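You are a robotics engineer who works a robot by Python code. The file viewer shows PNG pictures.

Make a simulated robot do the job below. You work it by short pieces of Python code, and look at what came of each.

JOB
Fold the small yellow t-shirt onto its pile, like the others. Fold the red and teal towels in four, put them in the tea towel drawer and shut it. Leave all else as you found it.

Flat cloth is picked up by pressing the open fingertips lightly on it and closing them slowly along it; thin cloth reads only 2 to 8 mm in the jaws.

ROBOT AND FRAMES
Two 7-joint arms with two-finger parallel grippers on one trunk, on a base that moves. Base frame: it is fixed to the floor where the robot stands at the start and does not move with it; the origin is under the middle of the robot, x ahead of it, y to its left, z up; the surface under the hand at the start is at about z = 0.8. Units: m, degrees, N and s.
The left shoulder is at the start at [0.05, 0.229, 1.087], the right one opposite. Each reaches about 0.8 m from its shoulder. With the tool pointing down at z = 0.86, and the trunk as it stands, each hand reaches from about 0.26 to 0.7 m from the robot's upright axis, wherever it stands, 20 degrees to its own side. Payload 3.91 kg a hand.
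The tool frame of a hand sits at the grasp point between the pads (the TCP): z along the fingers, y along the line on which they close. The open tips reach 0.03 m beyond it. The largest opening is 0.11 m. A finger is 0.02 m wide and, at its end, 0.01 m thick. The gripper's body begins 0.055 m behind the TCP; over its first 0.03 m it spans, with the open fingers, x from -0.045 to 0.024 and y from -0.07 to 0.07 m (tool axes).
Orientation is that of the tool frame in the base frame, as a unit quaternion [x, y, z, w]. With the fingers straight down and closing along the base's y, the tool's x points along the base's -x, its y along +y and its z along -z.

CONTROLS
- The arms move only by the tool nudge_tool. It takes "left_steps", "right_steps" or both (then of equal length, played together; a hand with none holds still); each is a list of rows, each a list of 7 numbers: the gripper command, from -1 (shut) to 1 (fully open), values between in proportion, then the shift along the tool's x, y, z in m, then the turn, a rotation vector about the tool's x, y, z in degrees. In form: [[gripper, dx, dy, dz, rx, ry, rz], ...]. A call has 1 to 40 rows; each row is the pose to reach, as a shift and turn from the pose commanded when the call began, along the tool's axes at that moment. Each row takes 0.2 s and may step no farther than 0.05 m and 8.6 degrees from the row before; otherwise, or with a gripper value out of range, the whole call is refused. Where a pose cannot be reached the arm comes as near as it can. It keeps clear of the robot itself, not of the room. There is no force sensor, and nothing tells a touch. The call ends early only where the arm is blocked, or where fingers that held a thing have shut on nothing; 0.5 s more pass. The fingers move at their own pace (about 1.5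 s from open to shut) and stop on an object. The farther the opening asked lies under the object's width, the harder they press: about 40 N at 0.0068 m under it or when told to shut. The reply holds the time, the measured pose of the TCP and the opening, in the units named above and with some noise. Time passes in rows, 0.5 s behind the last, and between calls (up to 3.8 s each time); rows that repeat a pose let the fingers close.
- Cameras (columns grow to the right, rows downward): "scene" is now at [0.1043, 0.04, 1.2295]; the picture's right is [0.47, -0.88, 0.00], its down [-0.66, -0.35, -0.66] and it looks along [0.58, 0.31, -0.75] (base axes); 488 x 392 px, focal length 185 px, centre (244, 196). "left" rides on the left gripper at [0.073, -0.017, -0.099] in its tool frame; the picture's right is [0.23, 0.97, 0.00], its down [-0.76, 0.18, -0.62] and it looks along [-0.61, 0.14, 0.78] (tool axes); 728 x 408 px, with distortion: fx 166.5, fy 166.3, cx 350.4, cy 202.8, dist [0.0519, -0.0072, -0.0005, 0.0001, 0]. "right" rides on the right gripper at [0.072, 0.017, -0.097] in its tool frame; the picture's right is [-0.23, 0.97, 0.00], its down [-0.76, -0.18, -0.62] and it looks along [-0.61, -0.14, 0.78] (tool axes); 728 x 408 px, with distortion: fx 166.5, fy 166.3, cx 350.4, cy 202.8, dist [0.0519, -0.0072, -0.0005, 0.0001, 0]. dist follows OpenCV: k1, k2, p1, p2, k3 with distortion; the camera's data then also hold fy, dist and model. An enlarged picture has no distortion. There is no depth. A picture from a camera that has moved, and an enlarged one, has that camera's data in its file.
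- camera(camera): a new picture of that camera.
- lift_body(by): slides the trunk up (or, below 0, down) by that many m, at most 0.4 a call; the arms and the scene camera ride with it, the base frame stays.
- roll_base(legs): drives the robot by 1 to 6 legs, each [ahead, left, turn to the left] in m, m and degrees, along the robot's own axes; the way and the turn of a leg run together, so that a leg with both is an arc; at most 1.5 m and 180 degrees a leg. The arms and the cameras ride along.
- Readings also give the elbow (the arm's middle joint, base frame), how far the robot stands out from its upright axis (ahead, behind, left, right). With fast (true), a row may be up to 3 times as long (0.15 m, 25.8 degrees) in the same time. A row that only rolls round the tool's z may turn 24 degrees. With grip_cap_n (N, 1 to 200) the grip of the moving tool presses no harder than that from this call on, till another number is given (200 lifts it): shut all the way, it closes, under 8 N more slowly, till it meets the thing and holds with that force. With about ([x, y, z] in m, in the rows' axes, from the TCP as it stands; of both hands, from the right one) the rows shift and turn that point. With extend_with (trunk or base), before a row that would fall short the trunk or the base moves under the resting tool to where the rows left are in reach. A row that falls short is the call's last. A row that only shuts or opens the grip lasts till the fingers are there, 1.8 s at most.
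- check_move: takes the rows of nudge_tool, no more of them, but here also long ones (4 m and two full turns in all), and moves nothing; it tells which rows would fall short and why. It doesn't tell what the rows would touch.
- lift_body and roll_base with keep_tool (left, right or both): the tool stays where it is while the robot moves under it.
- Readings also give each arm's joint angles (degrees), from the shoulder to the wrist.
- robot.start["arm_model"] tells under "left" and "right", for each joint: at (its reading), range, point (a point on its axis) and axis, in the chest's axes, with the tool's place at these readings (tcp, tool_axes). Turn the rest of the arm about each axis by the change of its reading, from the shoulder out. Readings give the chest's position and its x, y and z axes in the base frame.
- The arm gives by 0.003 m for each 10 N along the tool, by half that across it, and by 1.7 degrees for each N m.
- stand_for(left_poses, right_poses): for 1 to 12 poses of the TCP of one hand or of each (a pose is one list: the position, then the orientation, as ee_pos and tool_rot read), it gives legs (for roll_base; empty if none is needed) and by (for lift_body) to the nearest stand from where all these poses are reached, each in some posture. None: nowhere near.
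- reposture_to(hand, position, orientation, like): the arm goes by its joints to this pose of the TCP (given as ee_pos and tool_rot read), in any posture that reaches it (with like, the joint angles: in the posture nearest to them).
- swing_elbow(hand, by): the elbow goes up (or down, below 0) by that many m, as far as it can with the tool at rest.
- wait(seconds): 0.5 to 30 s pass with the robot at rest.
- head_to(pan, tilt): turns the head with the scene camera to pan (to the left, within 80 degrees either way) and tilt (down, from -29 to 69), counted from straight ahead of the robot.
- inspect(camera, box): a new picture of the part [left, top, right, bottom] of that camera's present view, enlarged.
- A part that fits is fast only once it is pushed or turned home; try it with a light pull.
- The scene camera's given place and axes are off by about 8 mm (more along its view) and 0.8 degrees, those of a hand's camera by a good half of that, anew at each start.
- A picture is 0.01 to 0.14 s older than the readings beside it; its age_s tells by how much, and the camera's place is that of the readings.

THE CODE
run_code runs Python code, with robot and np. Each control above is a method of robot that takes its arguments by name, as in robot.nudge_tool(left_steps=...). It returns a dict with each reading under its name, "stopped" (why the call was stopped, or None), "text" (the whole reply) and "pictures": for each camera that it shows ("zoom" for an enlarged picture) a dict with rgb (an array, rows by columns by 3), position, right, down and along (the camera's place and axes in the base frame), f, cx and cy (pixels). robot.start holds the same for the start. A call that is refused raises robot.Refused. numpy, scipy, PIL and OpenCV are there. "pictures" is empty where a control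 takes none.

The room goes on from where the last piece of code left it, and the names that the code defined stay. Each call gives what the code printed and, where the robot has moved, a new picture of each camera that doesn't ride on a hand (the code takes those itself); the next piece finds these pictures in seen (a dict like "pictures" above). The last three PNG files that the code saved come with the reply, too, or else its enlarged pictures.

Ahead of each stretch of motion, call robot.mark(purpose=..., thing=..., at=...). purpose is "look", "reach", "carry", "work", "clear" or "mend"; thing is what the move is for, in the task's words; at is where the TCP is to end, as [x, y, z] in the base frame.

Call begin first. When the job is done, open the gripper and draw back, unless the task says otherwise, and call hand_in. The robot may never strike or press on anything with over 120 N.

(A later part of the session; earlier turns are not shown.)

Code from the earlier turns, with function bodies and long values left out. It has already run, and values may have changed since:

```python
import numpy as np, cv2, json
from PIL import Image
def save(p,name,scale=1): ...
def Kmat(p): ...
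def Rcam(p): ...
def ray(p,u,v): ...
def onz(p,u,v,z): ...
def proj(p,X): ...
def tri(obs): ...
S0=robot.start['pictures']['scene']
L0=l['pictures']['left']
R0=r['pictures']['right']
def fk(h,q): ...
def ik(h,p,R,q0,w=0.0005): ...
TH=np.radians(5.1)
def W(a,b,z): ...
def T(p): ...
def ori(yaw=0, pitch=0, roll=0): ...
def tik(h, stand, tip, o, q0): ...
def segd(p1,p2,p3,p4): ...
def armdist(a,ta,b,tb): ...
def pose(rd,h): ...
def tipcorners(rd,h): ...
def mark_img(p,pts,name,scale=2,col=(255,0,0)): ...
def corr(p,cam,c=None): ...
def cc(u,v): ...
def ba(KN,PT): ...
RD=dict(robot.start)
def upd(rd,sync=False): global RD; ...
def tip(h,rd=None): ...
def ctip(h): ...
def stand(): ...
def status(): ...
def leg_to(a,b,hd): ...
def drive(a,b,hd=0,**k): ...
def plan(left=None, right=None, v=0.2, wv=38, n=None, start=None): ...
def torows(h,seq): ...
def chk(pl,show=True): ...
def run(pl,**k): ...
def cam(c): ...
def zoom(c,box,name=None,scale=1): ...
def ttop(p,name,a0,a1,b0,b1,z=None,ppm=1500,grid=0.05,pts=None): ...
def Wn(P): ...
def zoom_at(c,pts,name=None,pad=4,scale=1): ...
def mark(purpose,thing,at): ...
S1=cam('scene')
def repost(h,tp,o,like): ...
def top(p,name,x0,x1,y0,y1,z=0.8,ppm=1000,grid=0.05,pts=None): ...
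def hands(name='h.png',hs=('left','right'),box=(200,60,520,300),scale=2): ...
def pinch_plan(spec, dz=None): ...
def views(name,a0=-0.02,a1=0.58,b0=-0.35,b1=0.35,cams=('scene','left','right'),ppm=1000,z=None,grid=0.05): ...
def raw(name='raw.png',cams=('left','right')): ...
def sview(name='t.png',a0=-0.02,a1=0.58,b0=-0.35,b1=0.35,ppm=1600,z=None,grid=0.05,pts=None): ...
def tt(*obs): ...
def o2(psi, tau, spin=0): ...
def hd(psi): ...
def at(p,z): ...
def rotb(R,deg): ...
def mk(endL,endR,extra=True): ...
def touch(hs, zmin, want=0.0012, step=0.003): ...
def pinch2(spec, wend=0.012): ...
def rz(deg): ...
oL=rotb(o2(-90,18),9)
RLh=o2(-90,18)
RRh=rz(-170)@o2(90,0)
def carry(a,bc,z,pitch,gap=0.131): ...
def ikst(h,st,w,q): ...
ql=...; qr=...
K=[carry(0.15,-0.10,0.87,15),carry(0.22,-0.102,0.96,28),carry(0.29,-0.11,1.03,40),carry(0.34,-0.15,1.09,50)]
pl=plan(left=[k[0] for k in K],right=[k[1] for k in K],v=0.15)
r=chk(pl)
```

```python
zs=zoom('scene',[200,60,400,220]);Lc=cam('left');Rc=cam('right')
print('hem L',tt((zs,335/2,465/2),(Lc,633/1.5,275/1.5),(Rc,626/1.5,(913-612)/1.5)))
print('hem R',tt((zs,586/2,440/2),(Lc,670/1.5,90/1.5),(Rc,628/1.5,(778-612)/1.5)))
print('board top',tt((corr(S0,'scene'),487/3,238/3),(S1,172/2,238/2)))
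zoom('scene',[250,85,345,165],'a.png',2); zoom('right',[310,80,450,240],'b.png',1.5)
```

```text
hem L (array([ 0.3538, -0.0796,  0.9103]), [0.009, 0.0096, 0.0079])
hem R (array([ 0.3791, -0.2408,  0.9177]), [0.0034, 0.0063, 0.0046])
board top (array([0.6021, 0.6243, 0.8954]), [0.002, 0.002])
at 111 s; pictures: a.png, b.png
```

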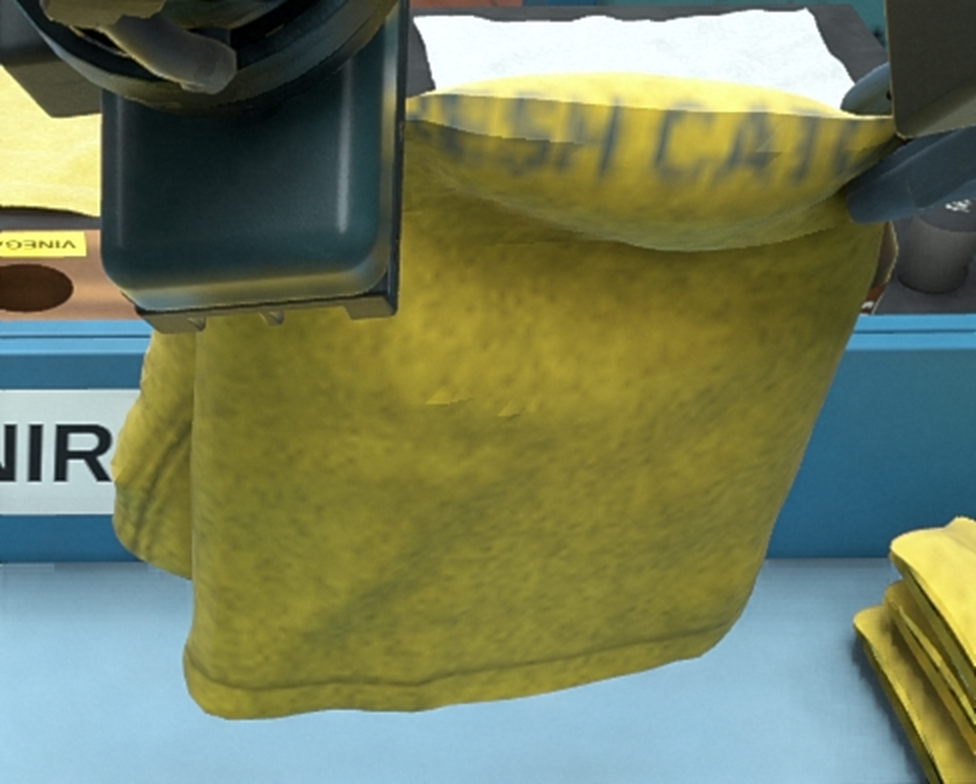

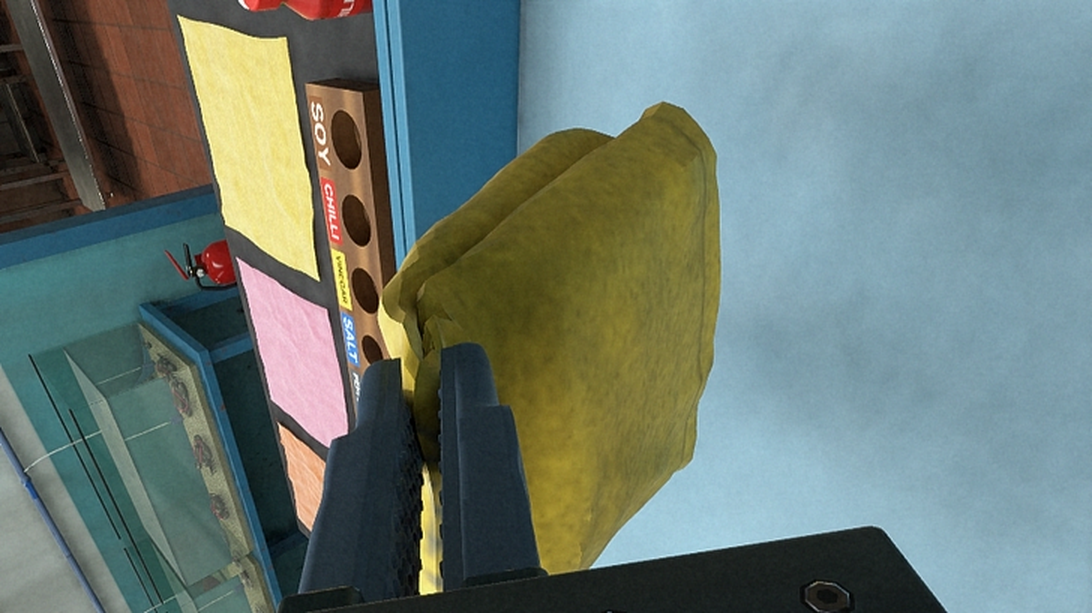

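```python
drive(-0.20,-0.245,-8); upd(robot.head_to(pan=-12,tilt=45),sync=True); status()
p=sview(a0=0.25,a1=0.62,b0=-0.65,b1=-0.25,ppm=2200,z=0.855,grid=0.02); raw()
```

```text
t 115.5 stand [-0.202 -0.25  -7.8    1.157]
left tip [ 0.334  -0.4118  1.0901] cmd [ 0.334  -0.4118  1.0901] rot err 0.0 w 0.0067 q [104.4, 13.3, -93.7, 98.7, -125.9, 66.4, -1.4] elb [ 0.18 -0.02  1.23]
right tip [ 0.3153 -0.5419  1.0886] cmd [ 0.3153 -0.5419  1.0886] rot err 0.0 w 0.0071 q [108.7, 55.6, -97.5, 119.1, -123.1, 70.9, 150.1] elb [-0.04 -0.75  1.22]
at 116 s; pictures: scene, t.png, raw.png
```

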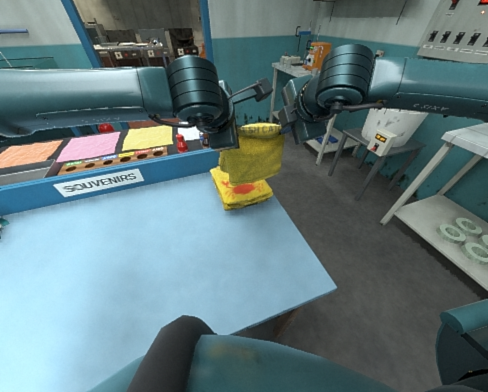

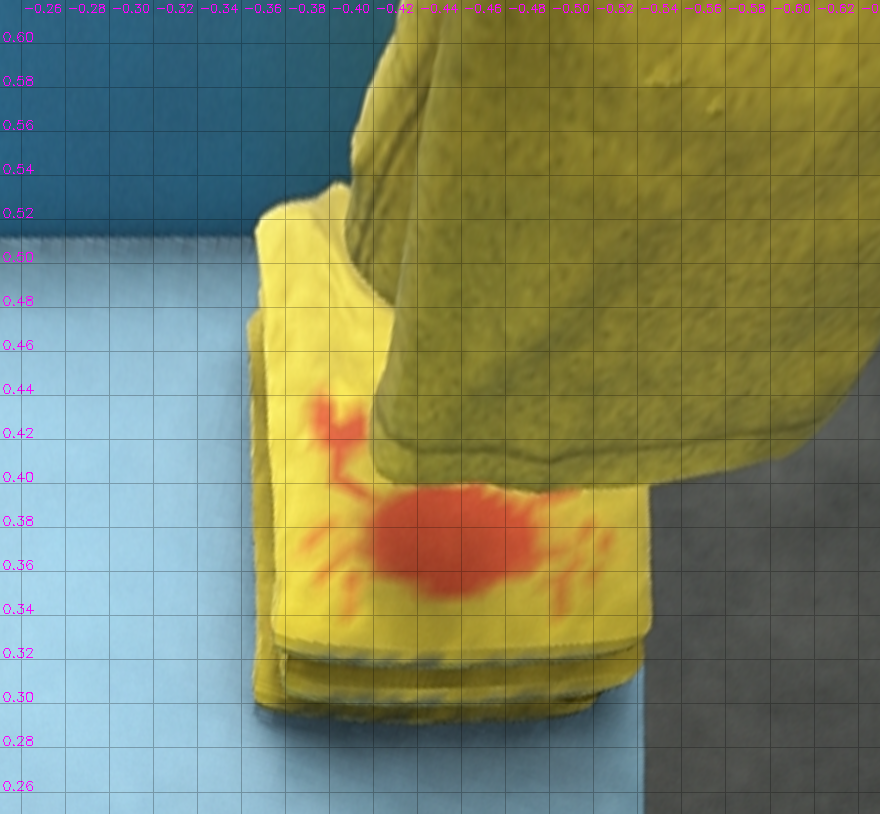

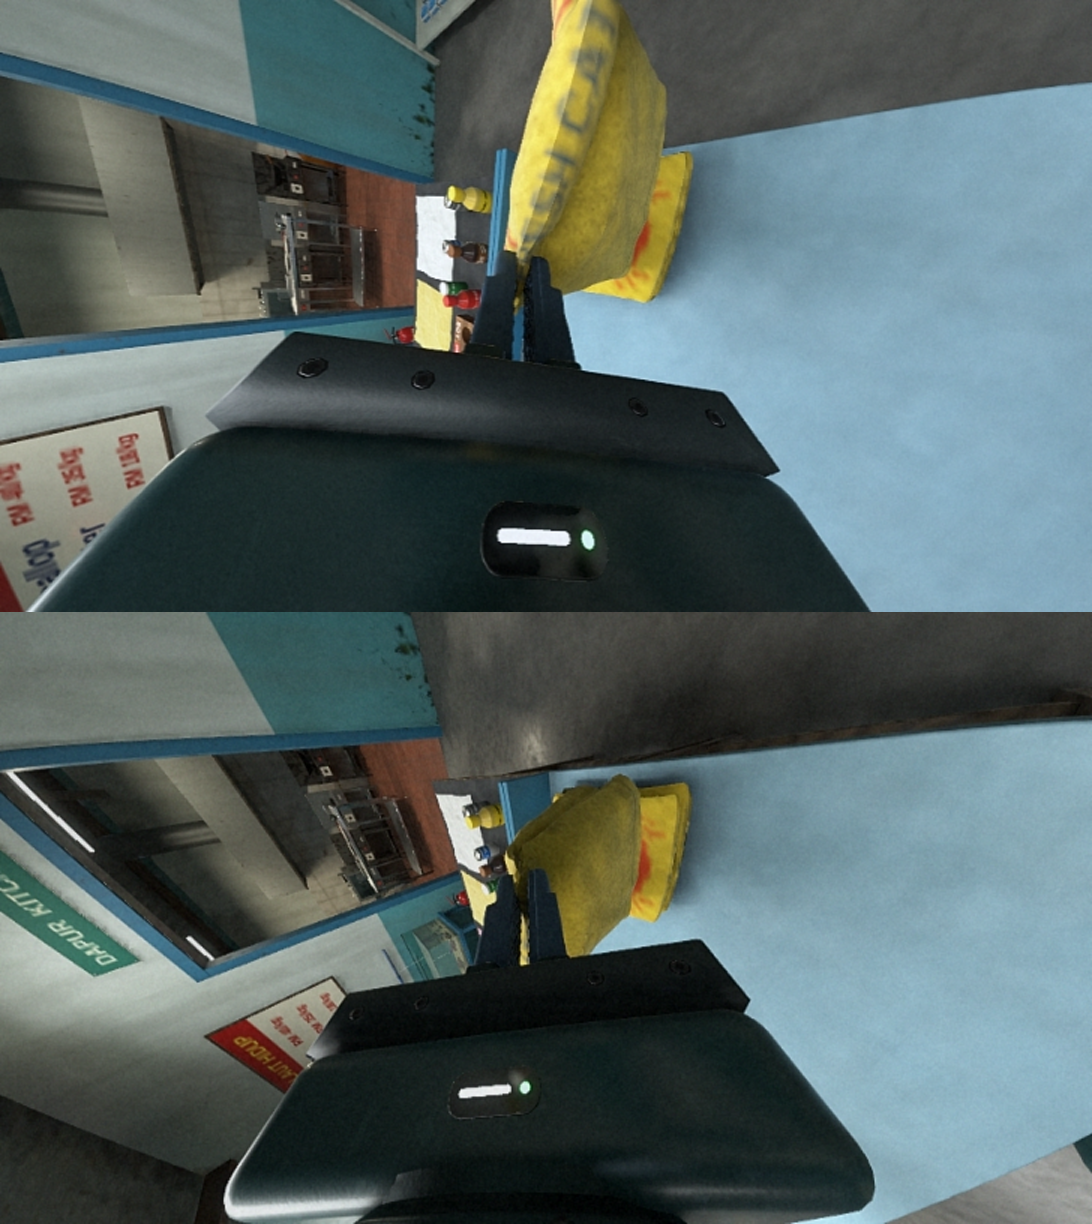

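```python
def carry(a,bc,z,pitch,gap=0.131):
    return ((a-0.002,bc+gap/2,z),rotb(RLh,pitch),0),((a+0.002,bc-gap/2,z),rotb(RRh,pitch),0)
bc=-0.459
K1=[carry(0.45,-0.463,1.085,54),carry(0.515,bc,1.062,56)]
K2=[carry(0.505,bc,1.04,54),carry(0.47,bc,1.005,50),carry(0.415,bc,0.955,42),carry(0.378,bc,0.91,34),carry(0.357,bc,0.876,28)]
K=K1+K2
pl=plan(left=[k[0] for k in K],right=[k[1] for k in K],v=0.11); r=chk(pl)
if 'every row' in r['text']:
    run(plan(left=[k[0] for k in K1],right=[k[1] for k in K1],v=0.11)); status()
    zoom_at('scene',[(0.3,-0.33,0.8),(0.3,-0.6,0.8),(0.55,-0.33,1.1),(0.55,-0.6,1.1)],'a.png',scale=2); raw()
```

```text
25 rows: every row is in reach
t 119.0 stand [-0.202 -0.25  -7.8    1.158]
left tip [ 0.5128 -0.393   1.0618] cmd [ 0.513  -0.3935  1.062 ] rot err 0.2 w 0.0067 q [96.2, 4.9, -97.0, 60.2, -129.3, 48.6, -17.3] elb [ 0.18 -0.07  1.19]
right tip [ 0.5172 -0.5237  1.0631] cmd [ 0.517  -0.5245  1.062 ] rot err 0.3 w 0.0071 q [97.2, 30.3, -97.2, 70.0, -121.7, 44.0, 128.8] elb [ 0.07 -0.66  1.19]
at 120 s; pictures: scene, a.png, raw.png
```

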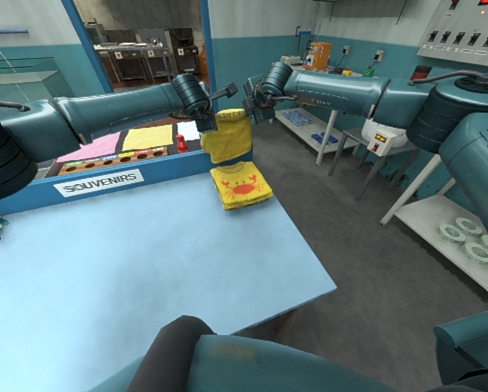

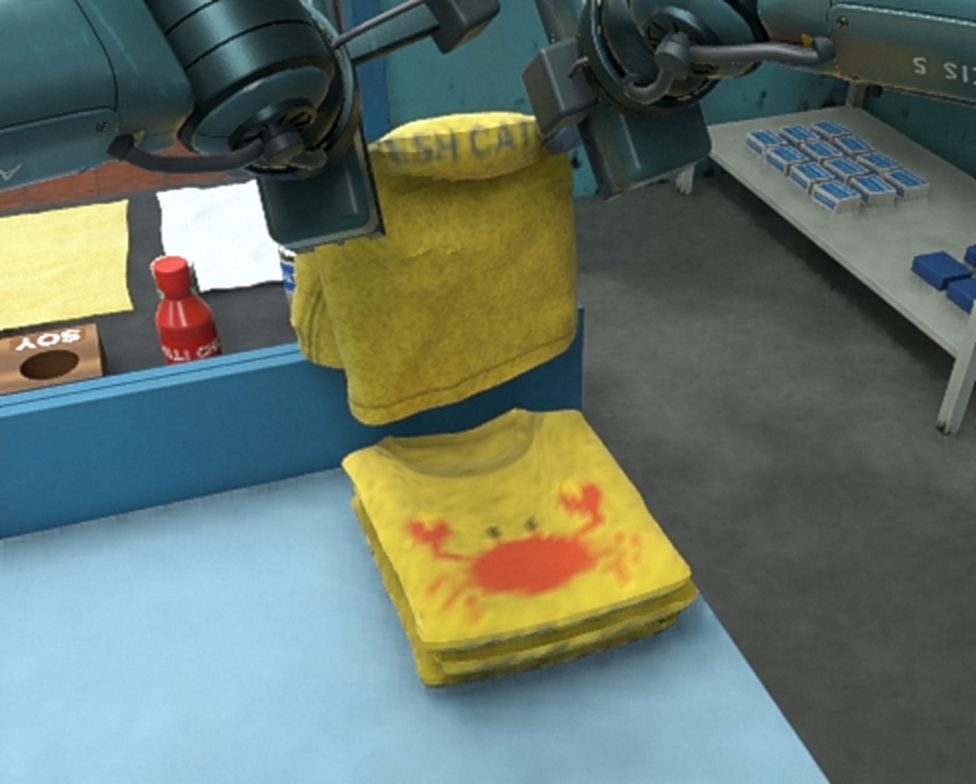

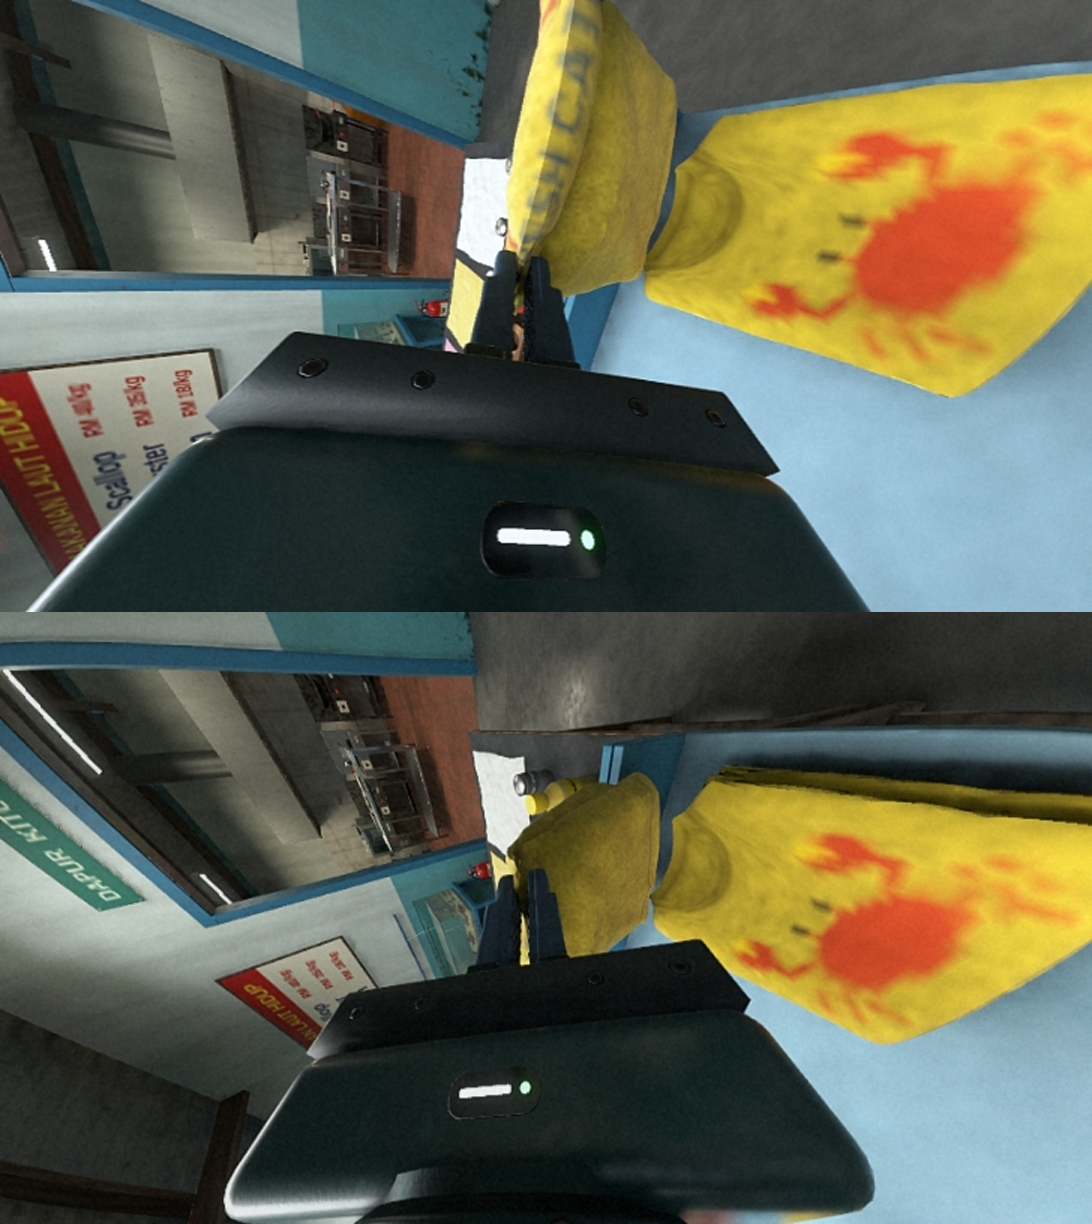

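```python
run(plan(left=[k[0] for k in K2],right=[k[1] for k in K2],v=0.11)); status()
zoom_at('scene',[(0.28,-0.33,0.8),(0.28,-0.6,0.8),(0.58,-0.33,0.92),(0.58,-0.6,0.92)],'a.png',scale=2); raw()
views('t.png',0.26,0.62,-0.62,-0.30,cams=('left','right'),ppm=2200,z=0.872,grid=0.02)
```

```text
t 123.8 stand [-0.202 -0.25  -7.8    1.158]
left tip [ 0.3545 -0.3941  0.8766] cmd [ 0.355  -0.3935  0.876 ] rot err 0.3 w 0.0065 q [83.7, 10.0, -99.1, 81.0, -121.5, 57.6, -4.4] elb [ 0.18 -0.04  1.12]
right tip [ 0.3593 -0.5237  0.8775] cmd [ 0.359  -0.5245  0.876 ] rot err 0.3 w 0.0071 q [89.8, 41.2, -105.2, 92.2, -113.5, 55.6, 132.9] elb [ 0.03 -0.71  1.15]
at 125 s; pictures: scene, a.png, raw.png, t.png
```

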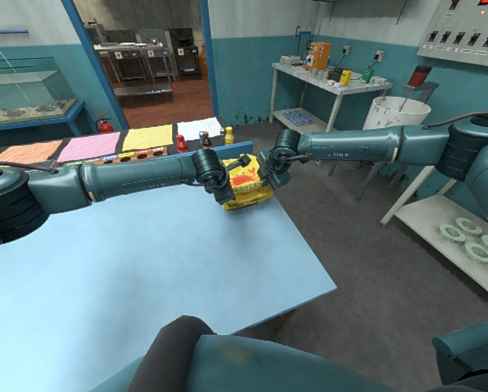

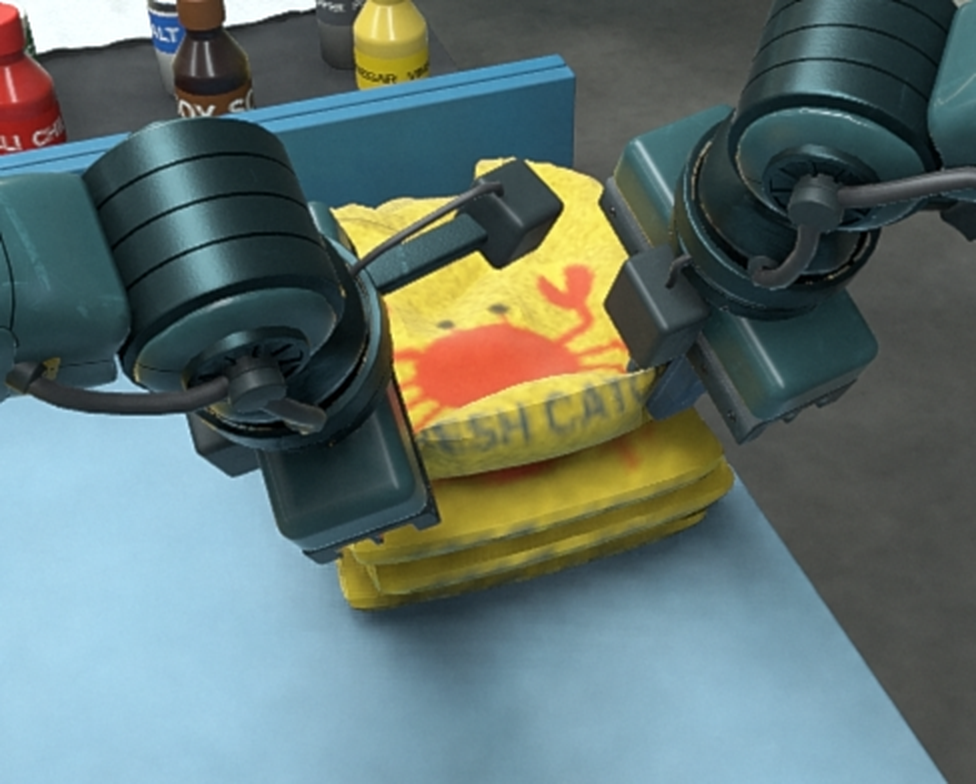

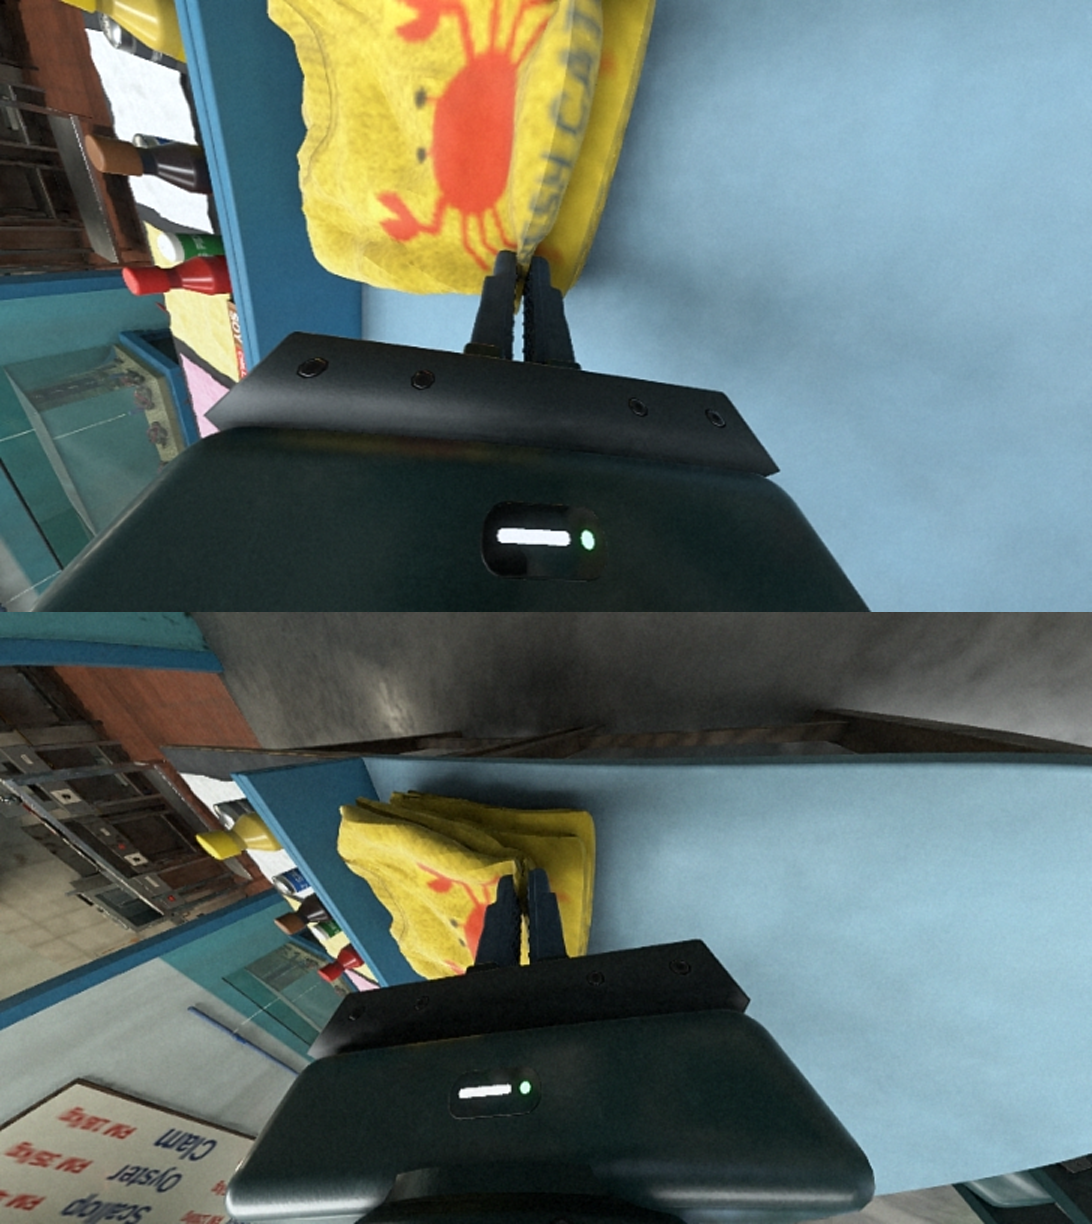

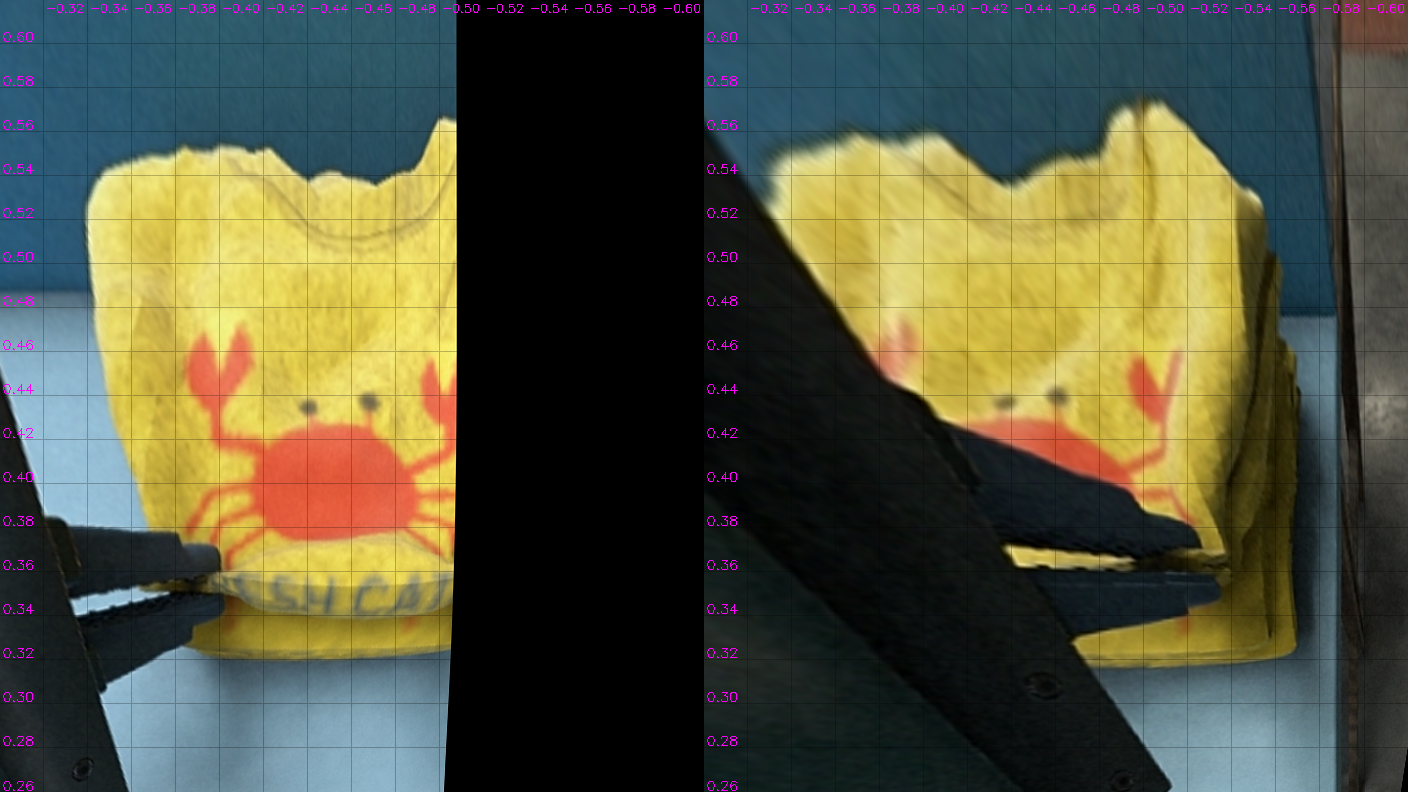

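```python
def opened(k,w): return tuple((x[0],x[1],w) for x in k)
K=[carry(0.342,-0.466,0.871,16)]
run(plan(left=[k[0] for k in K],right=[k[1] for k in K],v=0.04))
K=[opened(carry(0.334,-0.466,0.873,14),0.03),opened(carry(0.285,-0.466,0.877,12),0.035),opened(carry(0.23,-0.466,0.93,15,gap=0.22),0.035)]
pl=plan(left=[k[0] for k in K],right=[k[1] for k in K],v=[0.1,0.07,0.16],n=[3,None,None]); r=chk(pl)
if 'every row' in r['text']:
    mark('clear','small yellow t-shirt, on its pile',(0.23,-0.36,0.96))
    run(pl); status()
zoom_at('scene',[(0.28,-0.33,0.8),(0.28,-0.6,0.8),(0.58,-0.33,0.92),(0.58,-0.6,0.92)],'a.png',scale=2); raw()
sview(a0=0.25,a1=0.62,b0=-0.65,b1=-0.25,ppm=2200,z=0.875,grid=0.02)
```

```text
10 rows: every row is in reach
t 132.8 stand [-0.202 -0.25  -7.8    1.156]
left tip [ 0.2281 -0.3559  0.9303] cmd [ 0.228 -0.356  0.93 ] rot err 0.2 w 0.034 q [90.2, 19.7, -94.5, 107.6, -108.4, 69.7, 7.0] elb [0.18 0.01 1.15]
right tip [ 0.2328 -0.5749  0.9313] cmd [ 0.232 -0.576  0.93 ] rot err 0.2 w 0.0334 q [99.7, 60.0, -104.0, 112.5, -98.6, 72.5, 126.1] elb [-0.05 -0.77  1.18]
at 133 s; pictures: scene, a.png, raw.png, t.png
```

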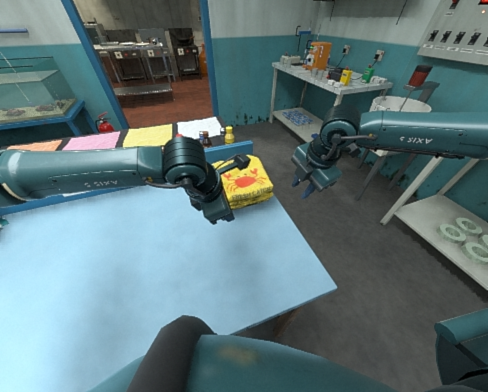

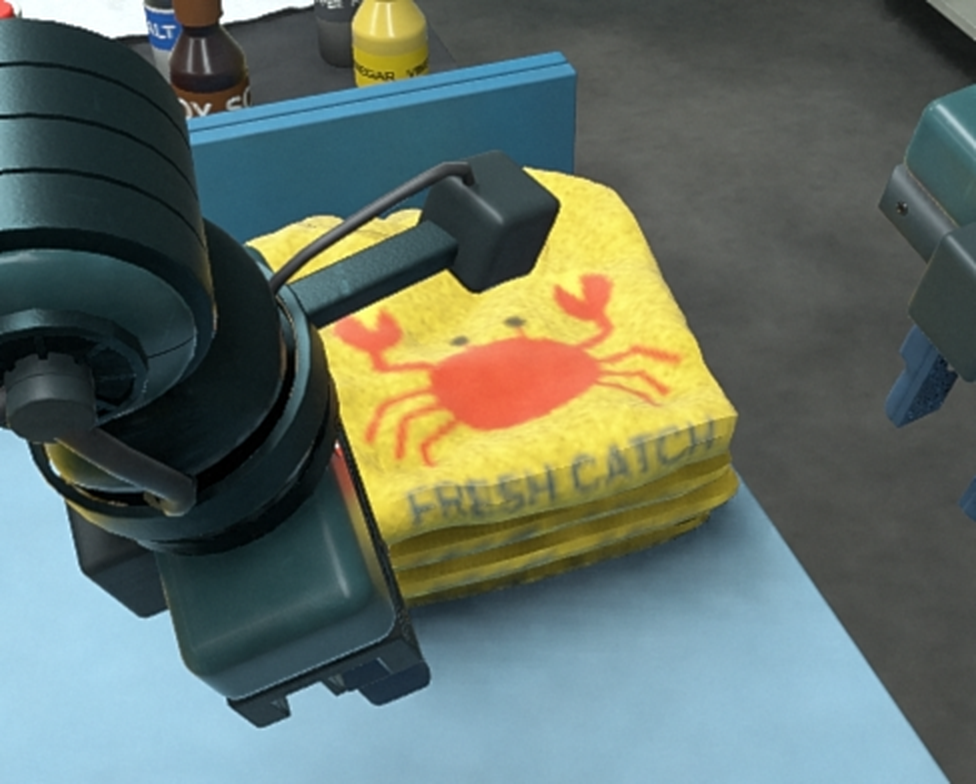

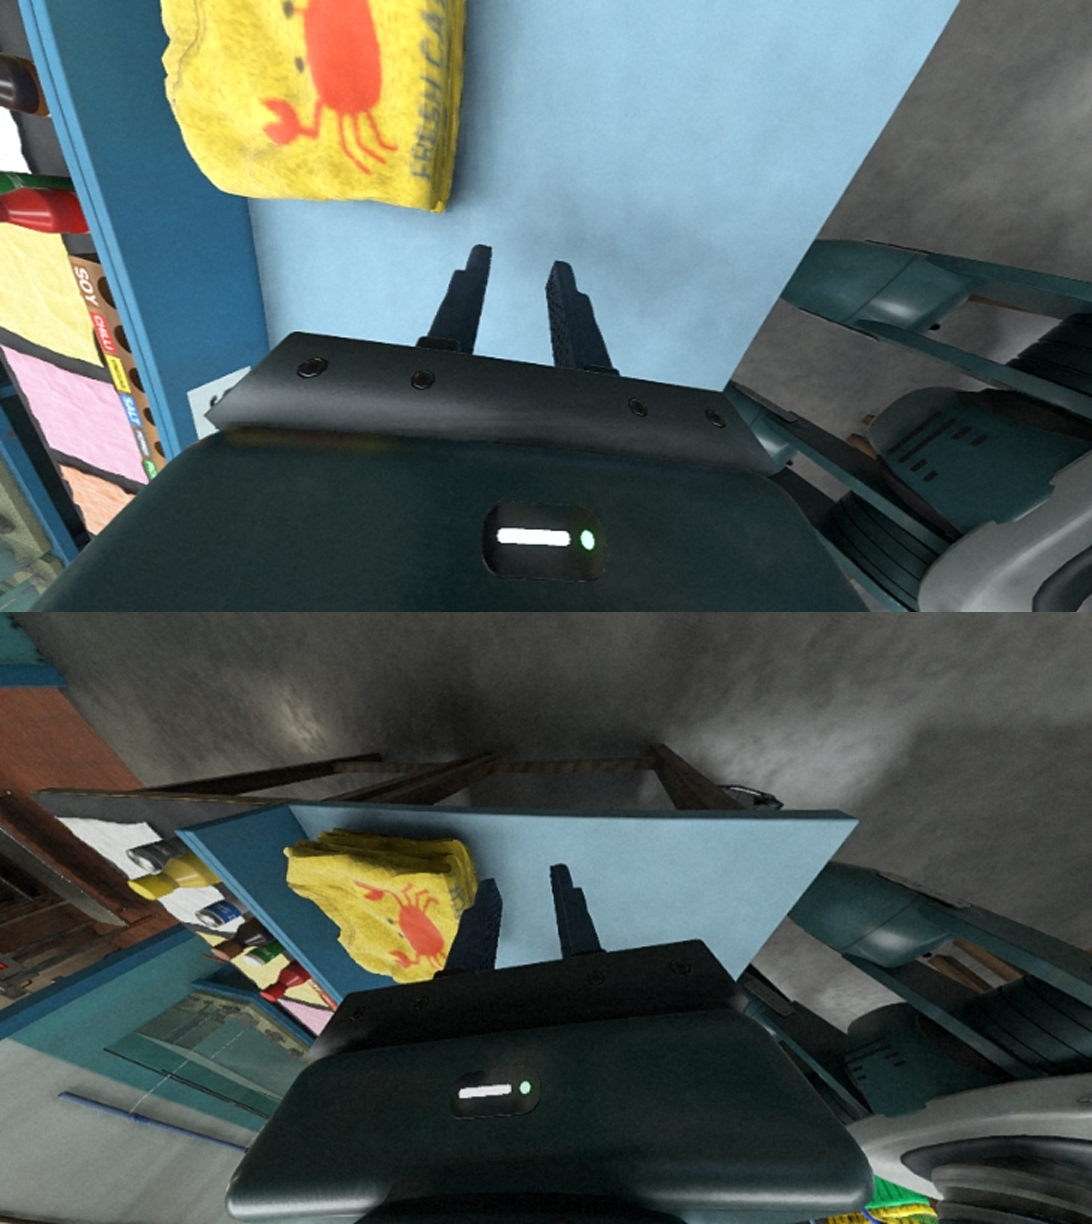

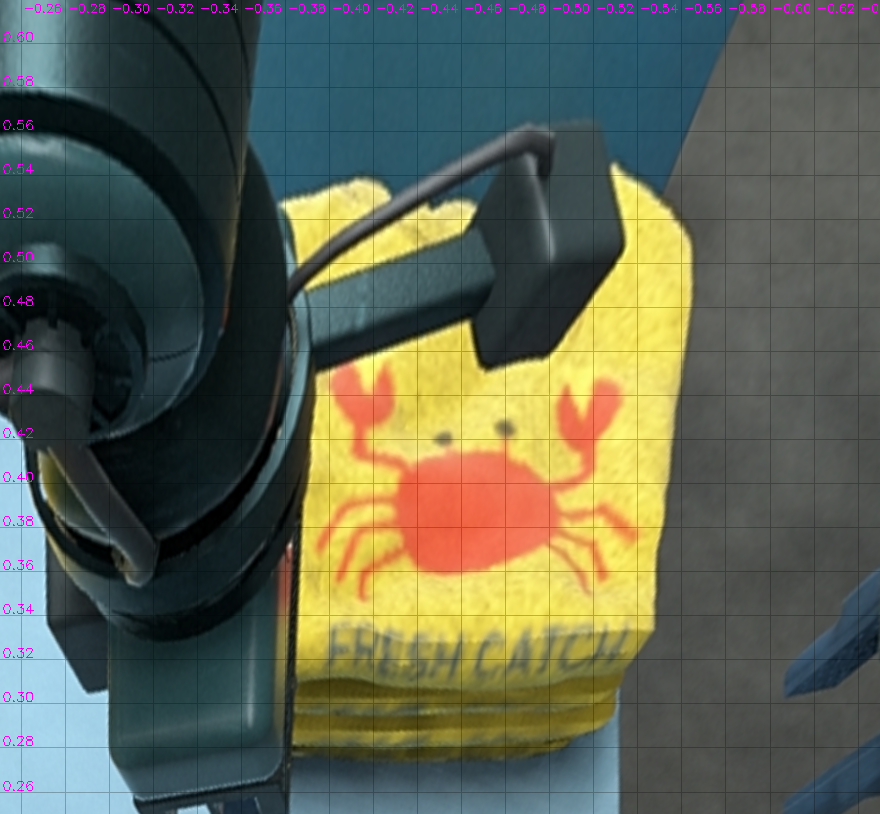

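```python
za=zoom('left',(95,0,330,160),'b.png',1.6); zb=zoom('right',(180,130,330,260),'c.png',1.6)
a=ttop(za,None,0.28,0.60,-0.60,-0.30,z=0.875,ppm=2200,grid=0.02);b=ttop(zb,None,0.28,0.60,-0.60,-0.30,z=0.875,ppm=2200,grid=0.02)
Image.fromarray(np.hstack([a,b])).save('t.png')
```

```text
at 133 s; pictures: b.png, c.png, t.png
```

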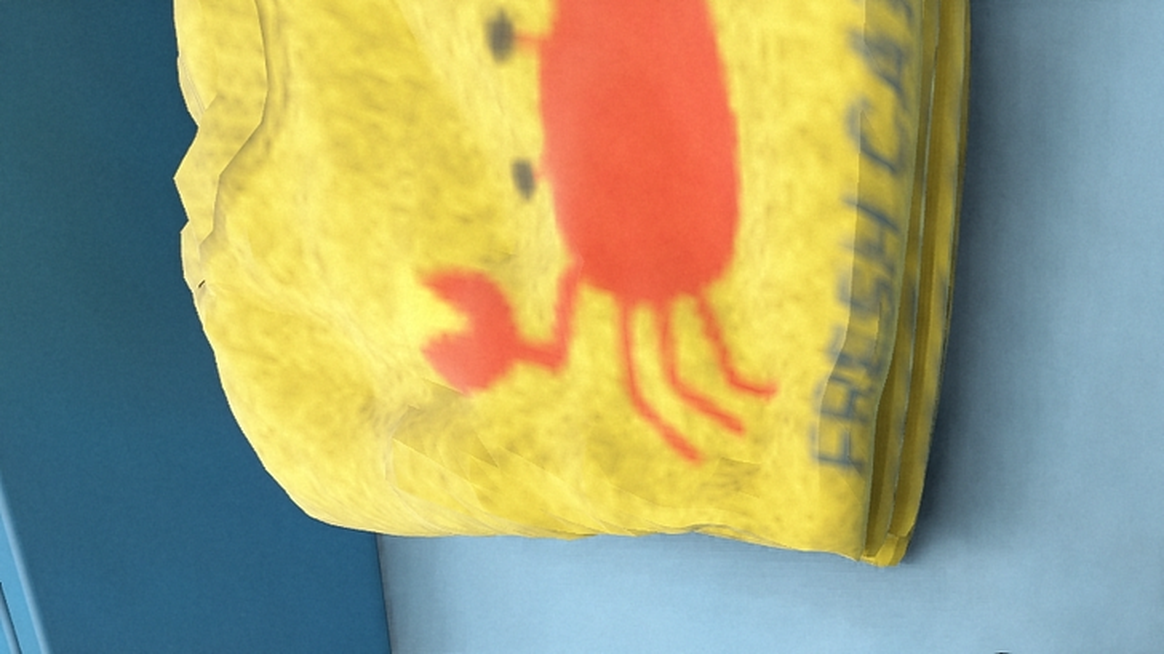

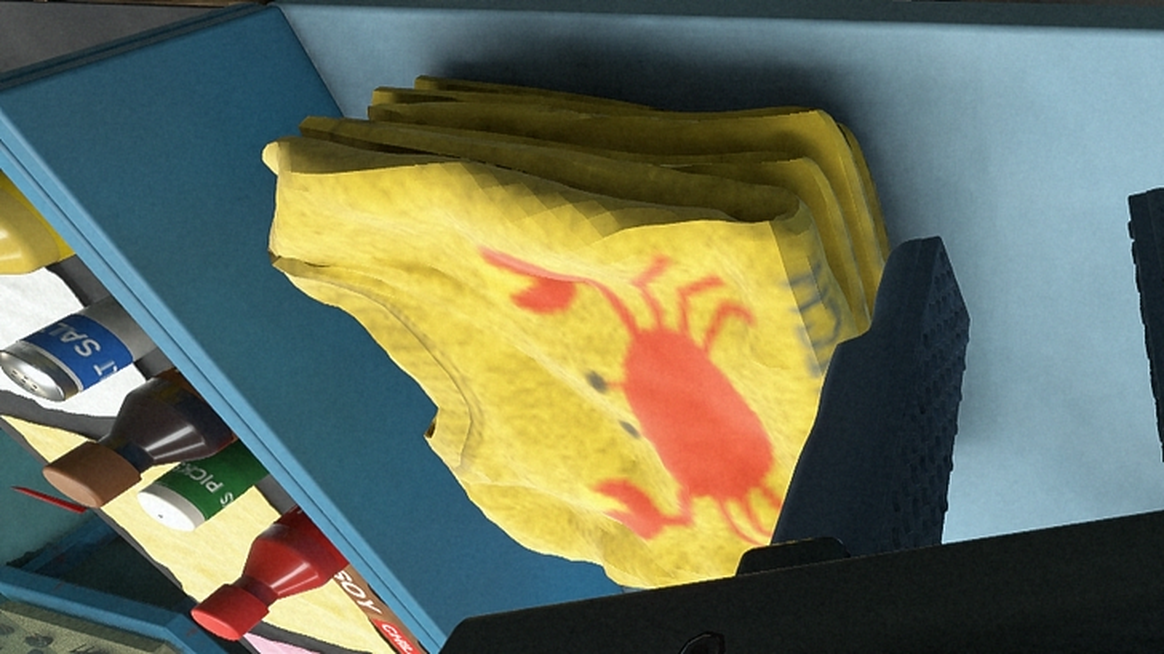

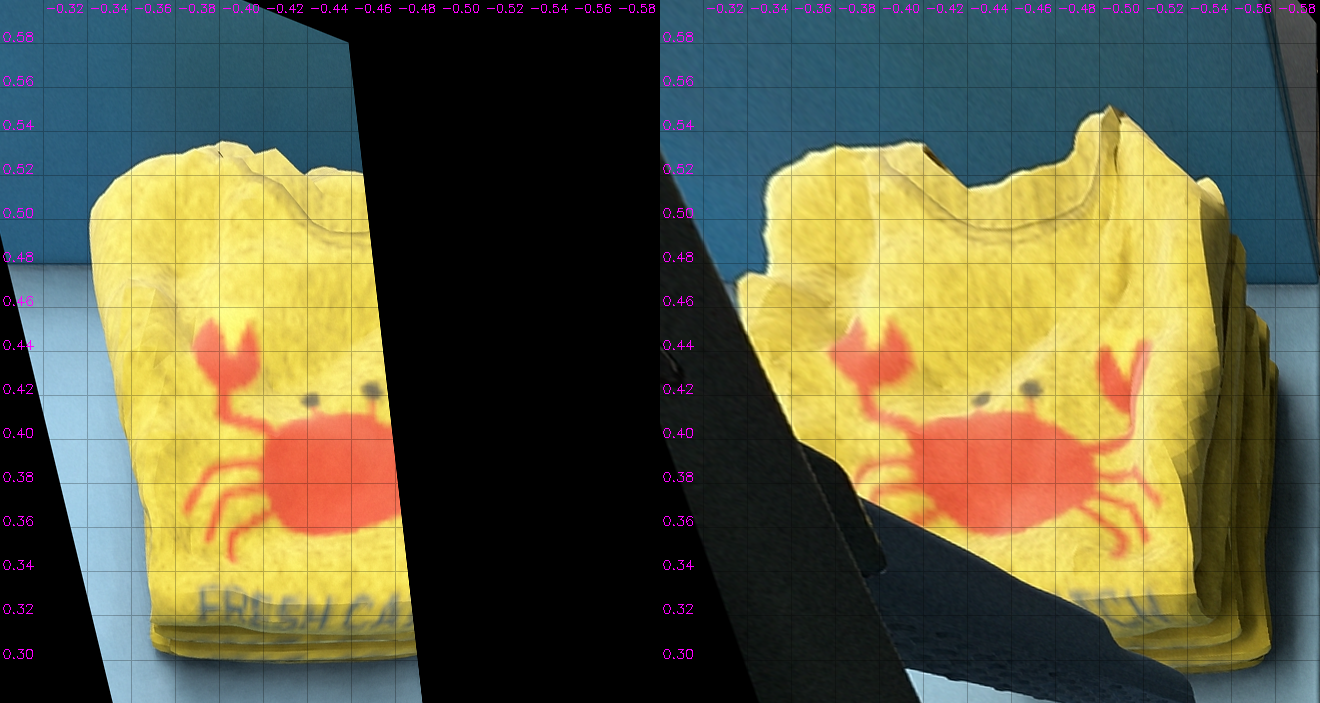

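```python
pl=plan(left=[((0.36,-0.30,0.91),o2(-80,28),0.03),((0.475,-0.305,0.872),o2(-75,35),0.03)],v=0.2); r=chk(pl)
if 'every row' in r['text']:
    mark('work','small yellow t-shirt, tuck its left shoulder in',(0.475,-0.35,0.89))
    run(pl); status()
zs=zoom_at('scene',[(0.28,-0.30,0.8),(0.28,-0.6,0.8),(0.58,-0.30,0.92),(0.58,-0.6,0.92)],'a.png',scale=2); raw()
a=ttop(zs,None,0.28,0.60,-0.60,-0.28,z=0.875,ppm=2200,grid=0.02);b=ttop(cam('left'),None,0.28,0.60,-0.60,-0.28,z=0.875,ppm=2200,grid=0.02)
Image.fromarray(np.hstack([a,b])).save('t.png')
```

```text
8 rows: every row is in reach
t 135.0 stand [-0.202 -0.25  -7.8    1.156]
left tip [ 0.4746 -0.3049  0.8718] cmd [ 0.475 -0.305  0.872] rot err 0.2 w 0.0311 q [76.5, 9.4, -78.3, 33.7, -77.9, 60.2, -52.4] elb [ 0.18 -0.04  1.09]
right tip [ 0.2326 -0.5748  0.9313] cmd [ 0.232 -0.576  0.93 ] rot err 0.2 w 0.0334 q [99.6, 60.0, -104.0, 112.4, -98.6, 72.5, 126.1] elb [-0.05 -0.77  1.18]
at 135 s; pictures: scene, a.png, raw.png, t.png
```

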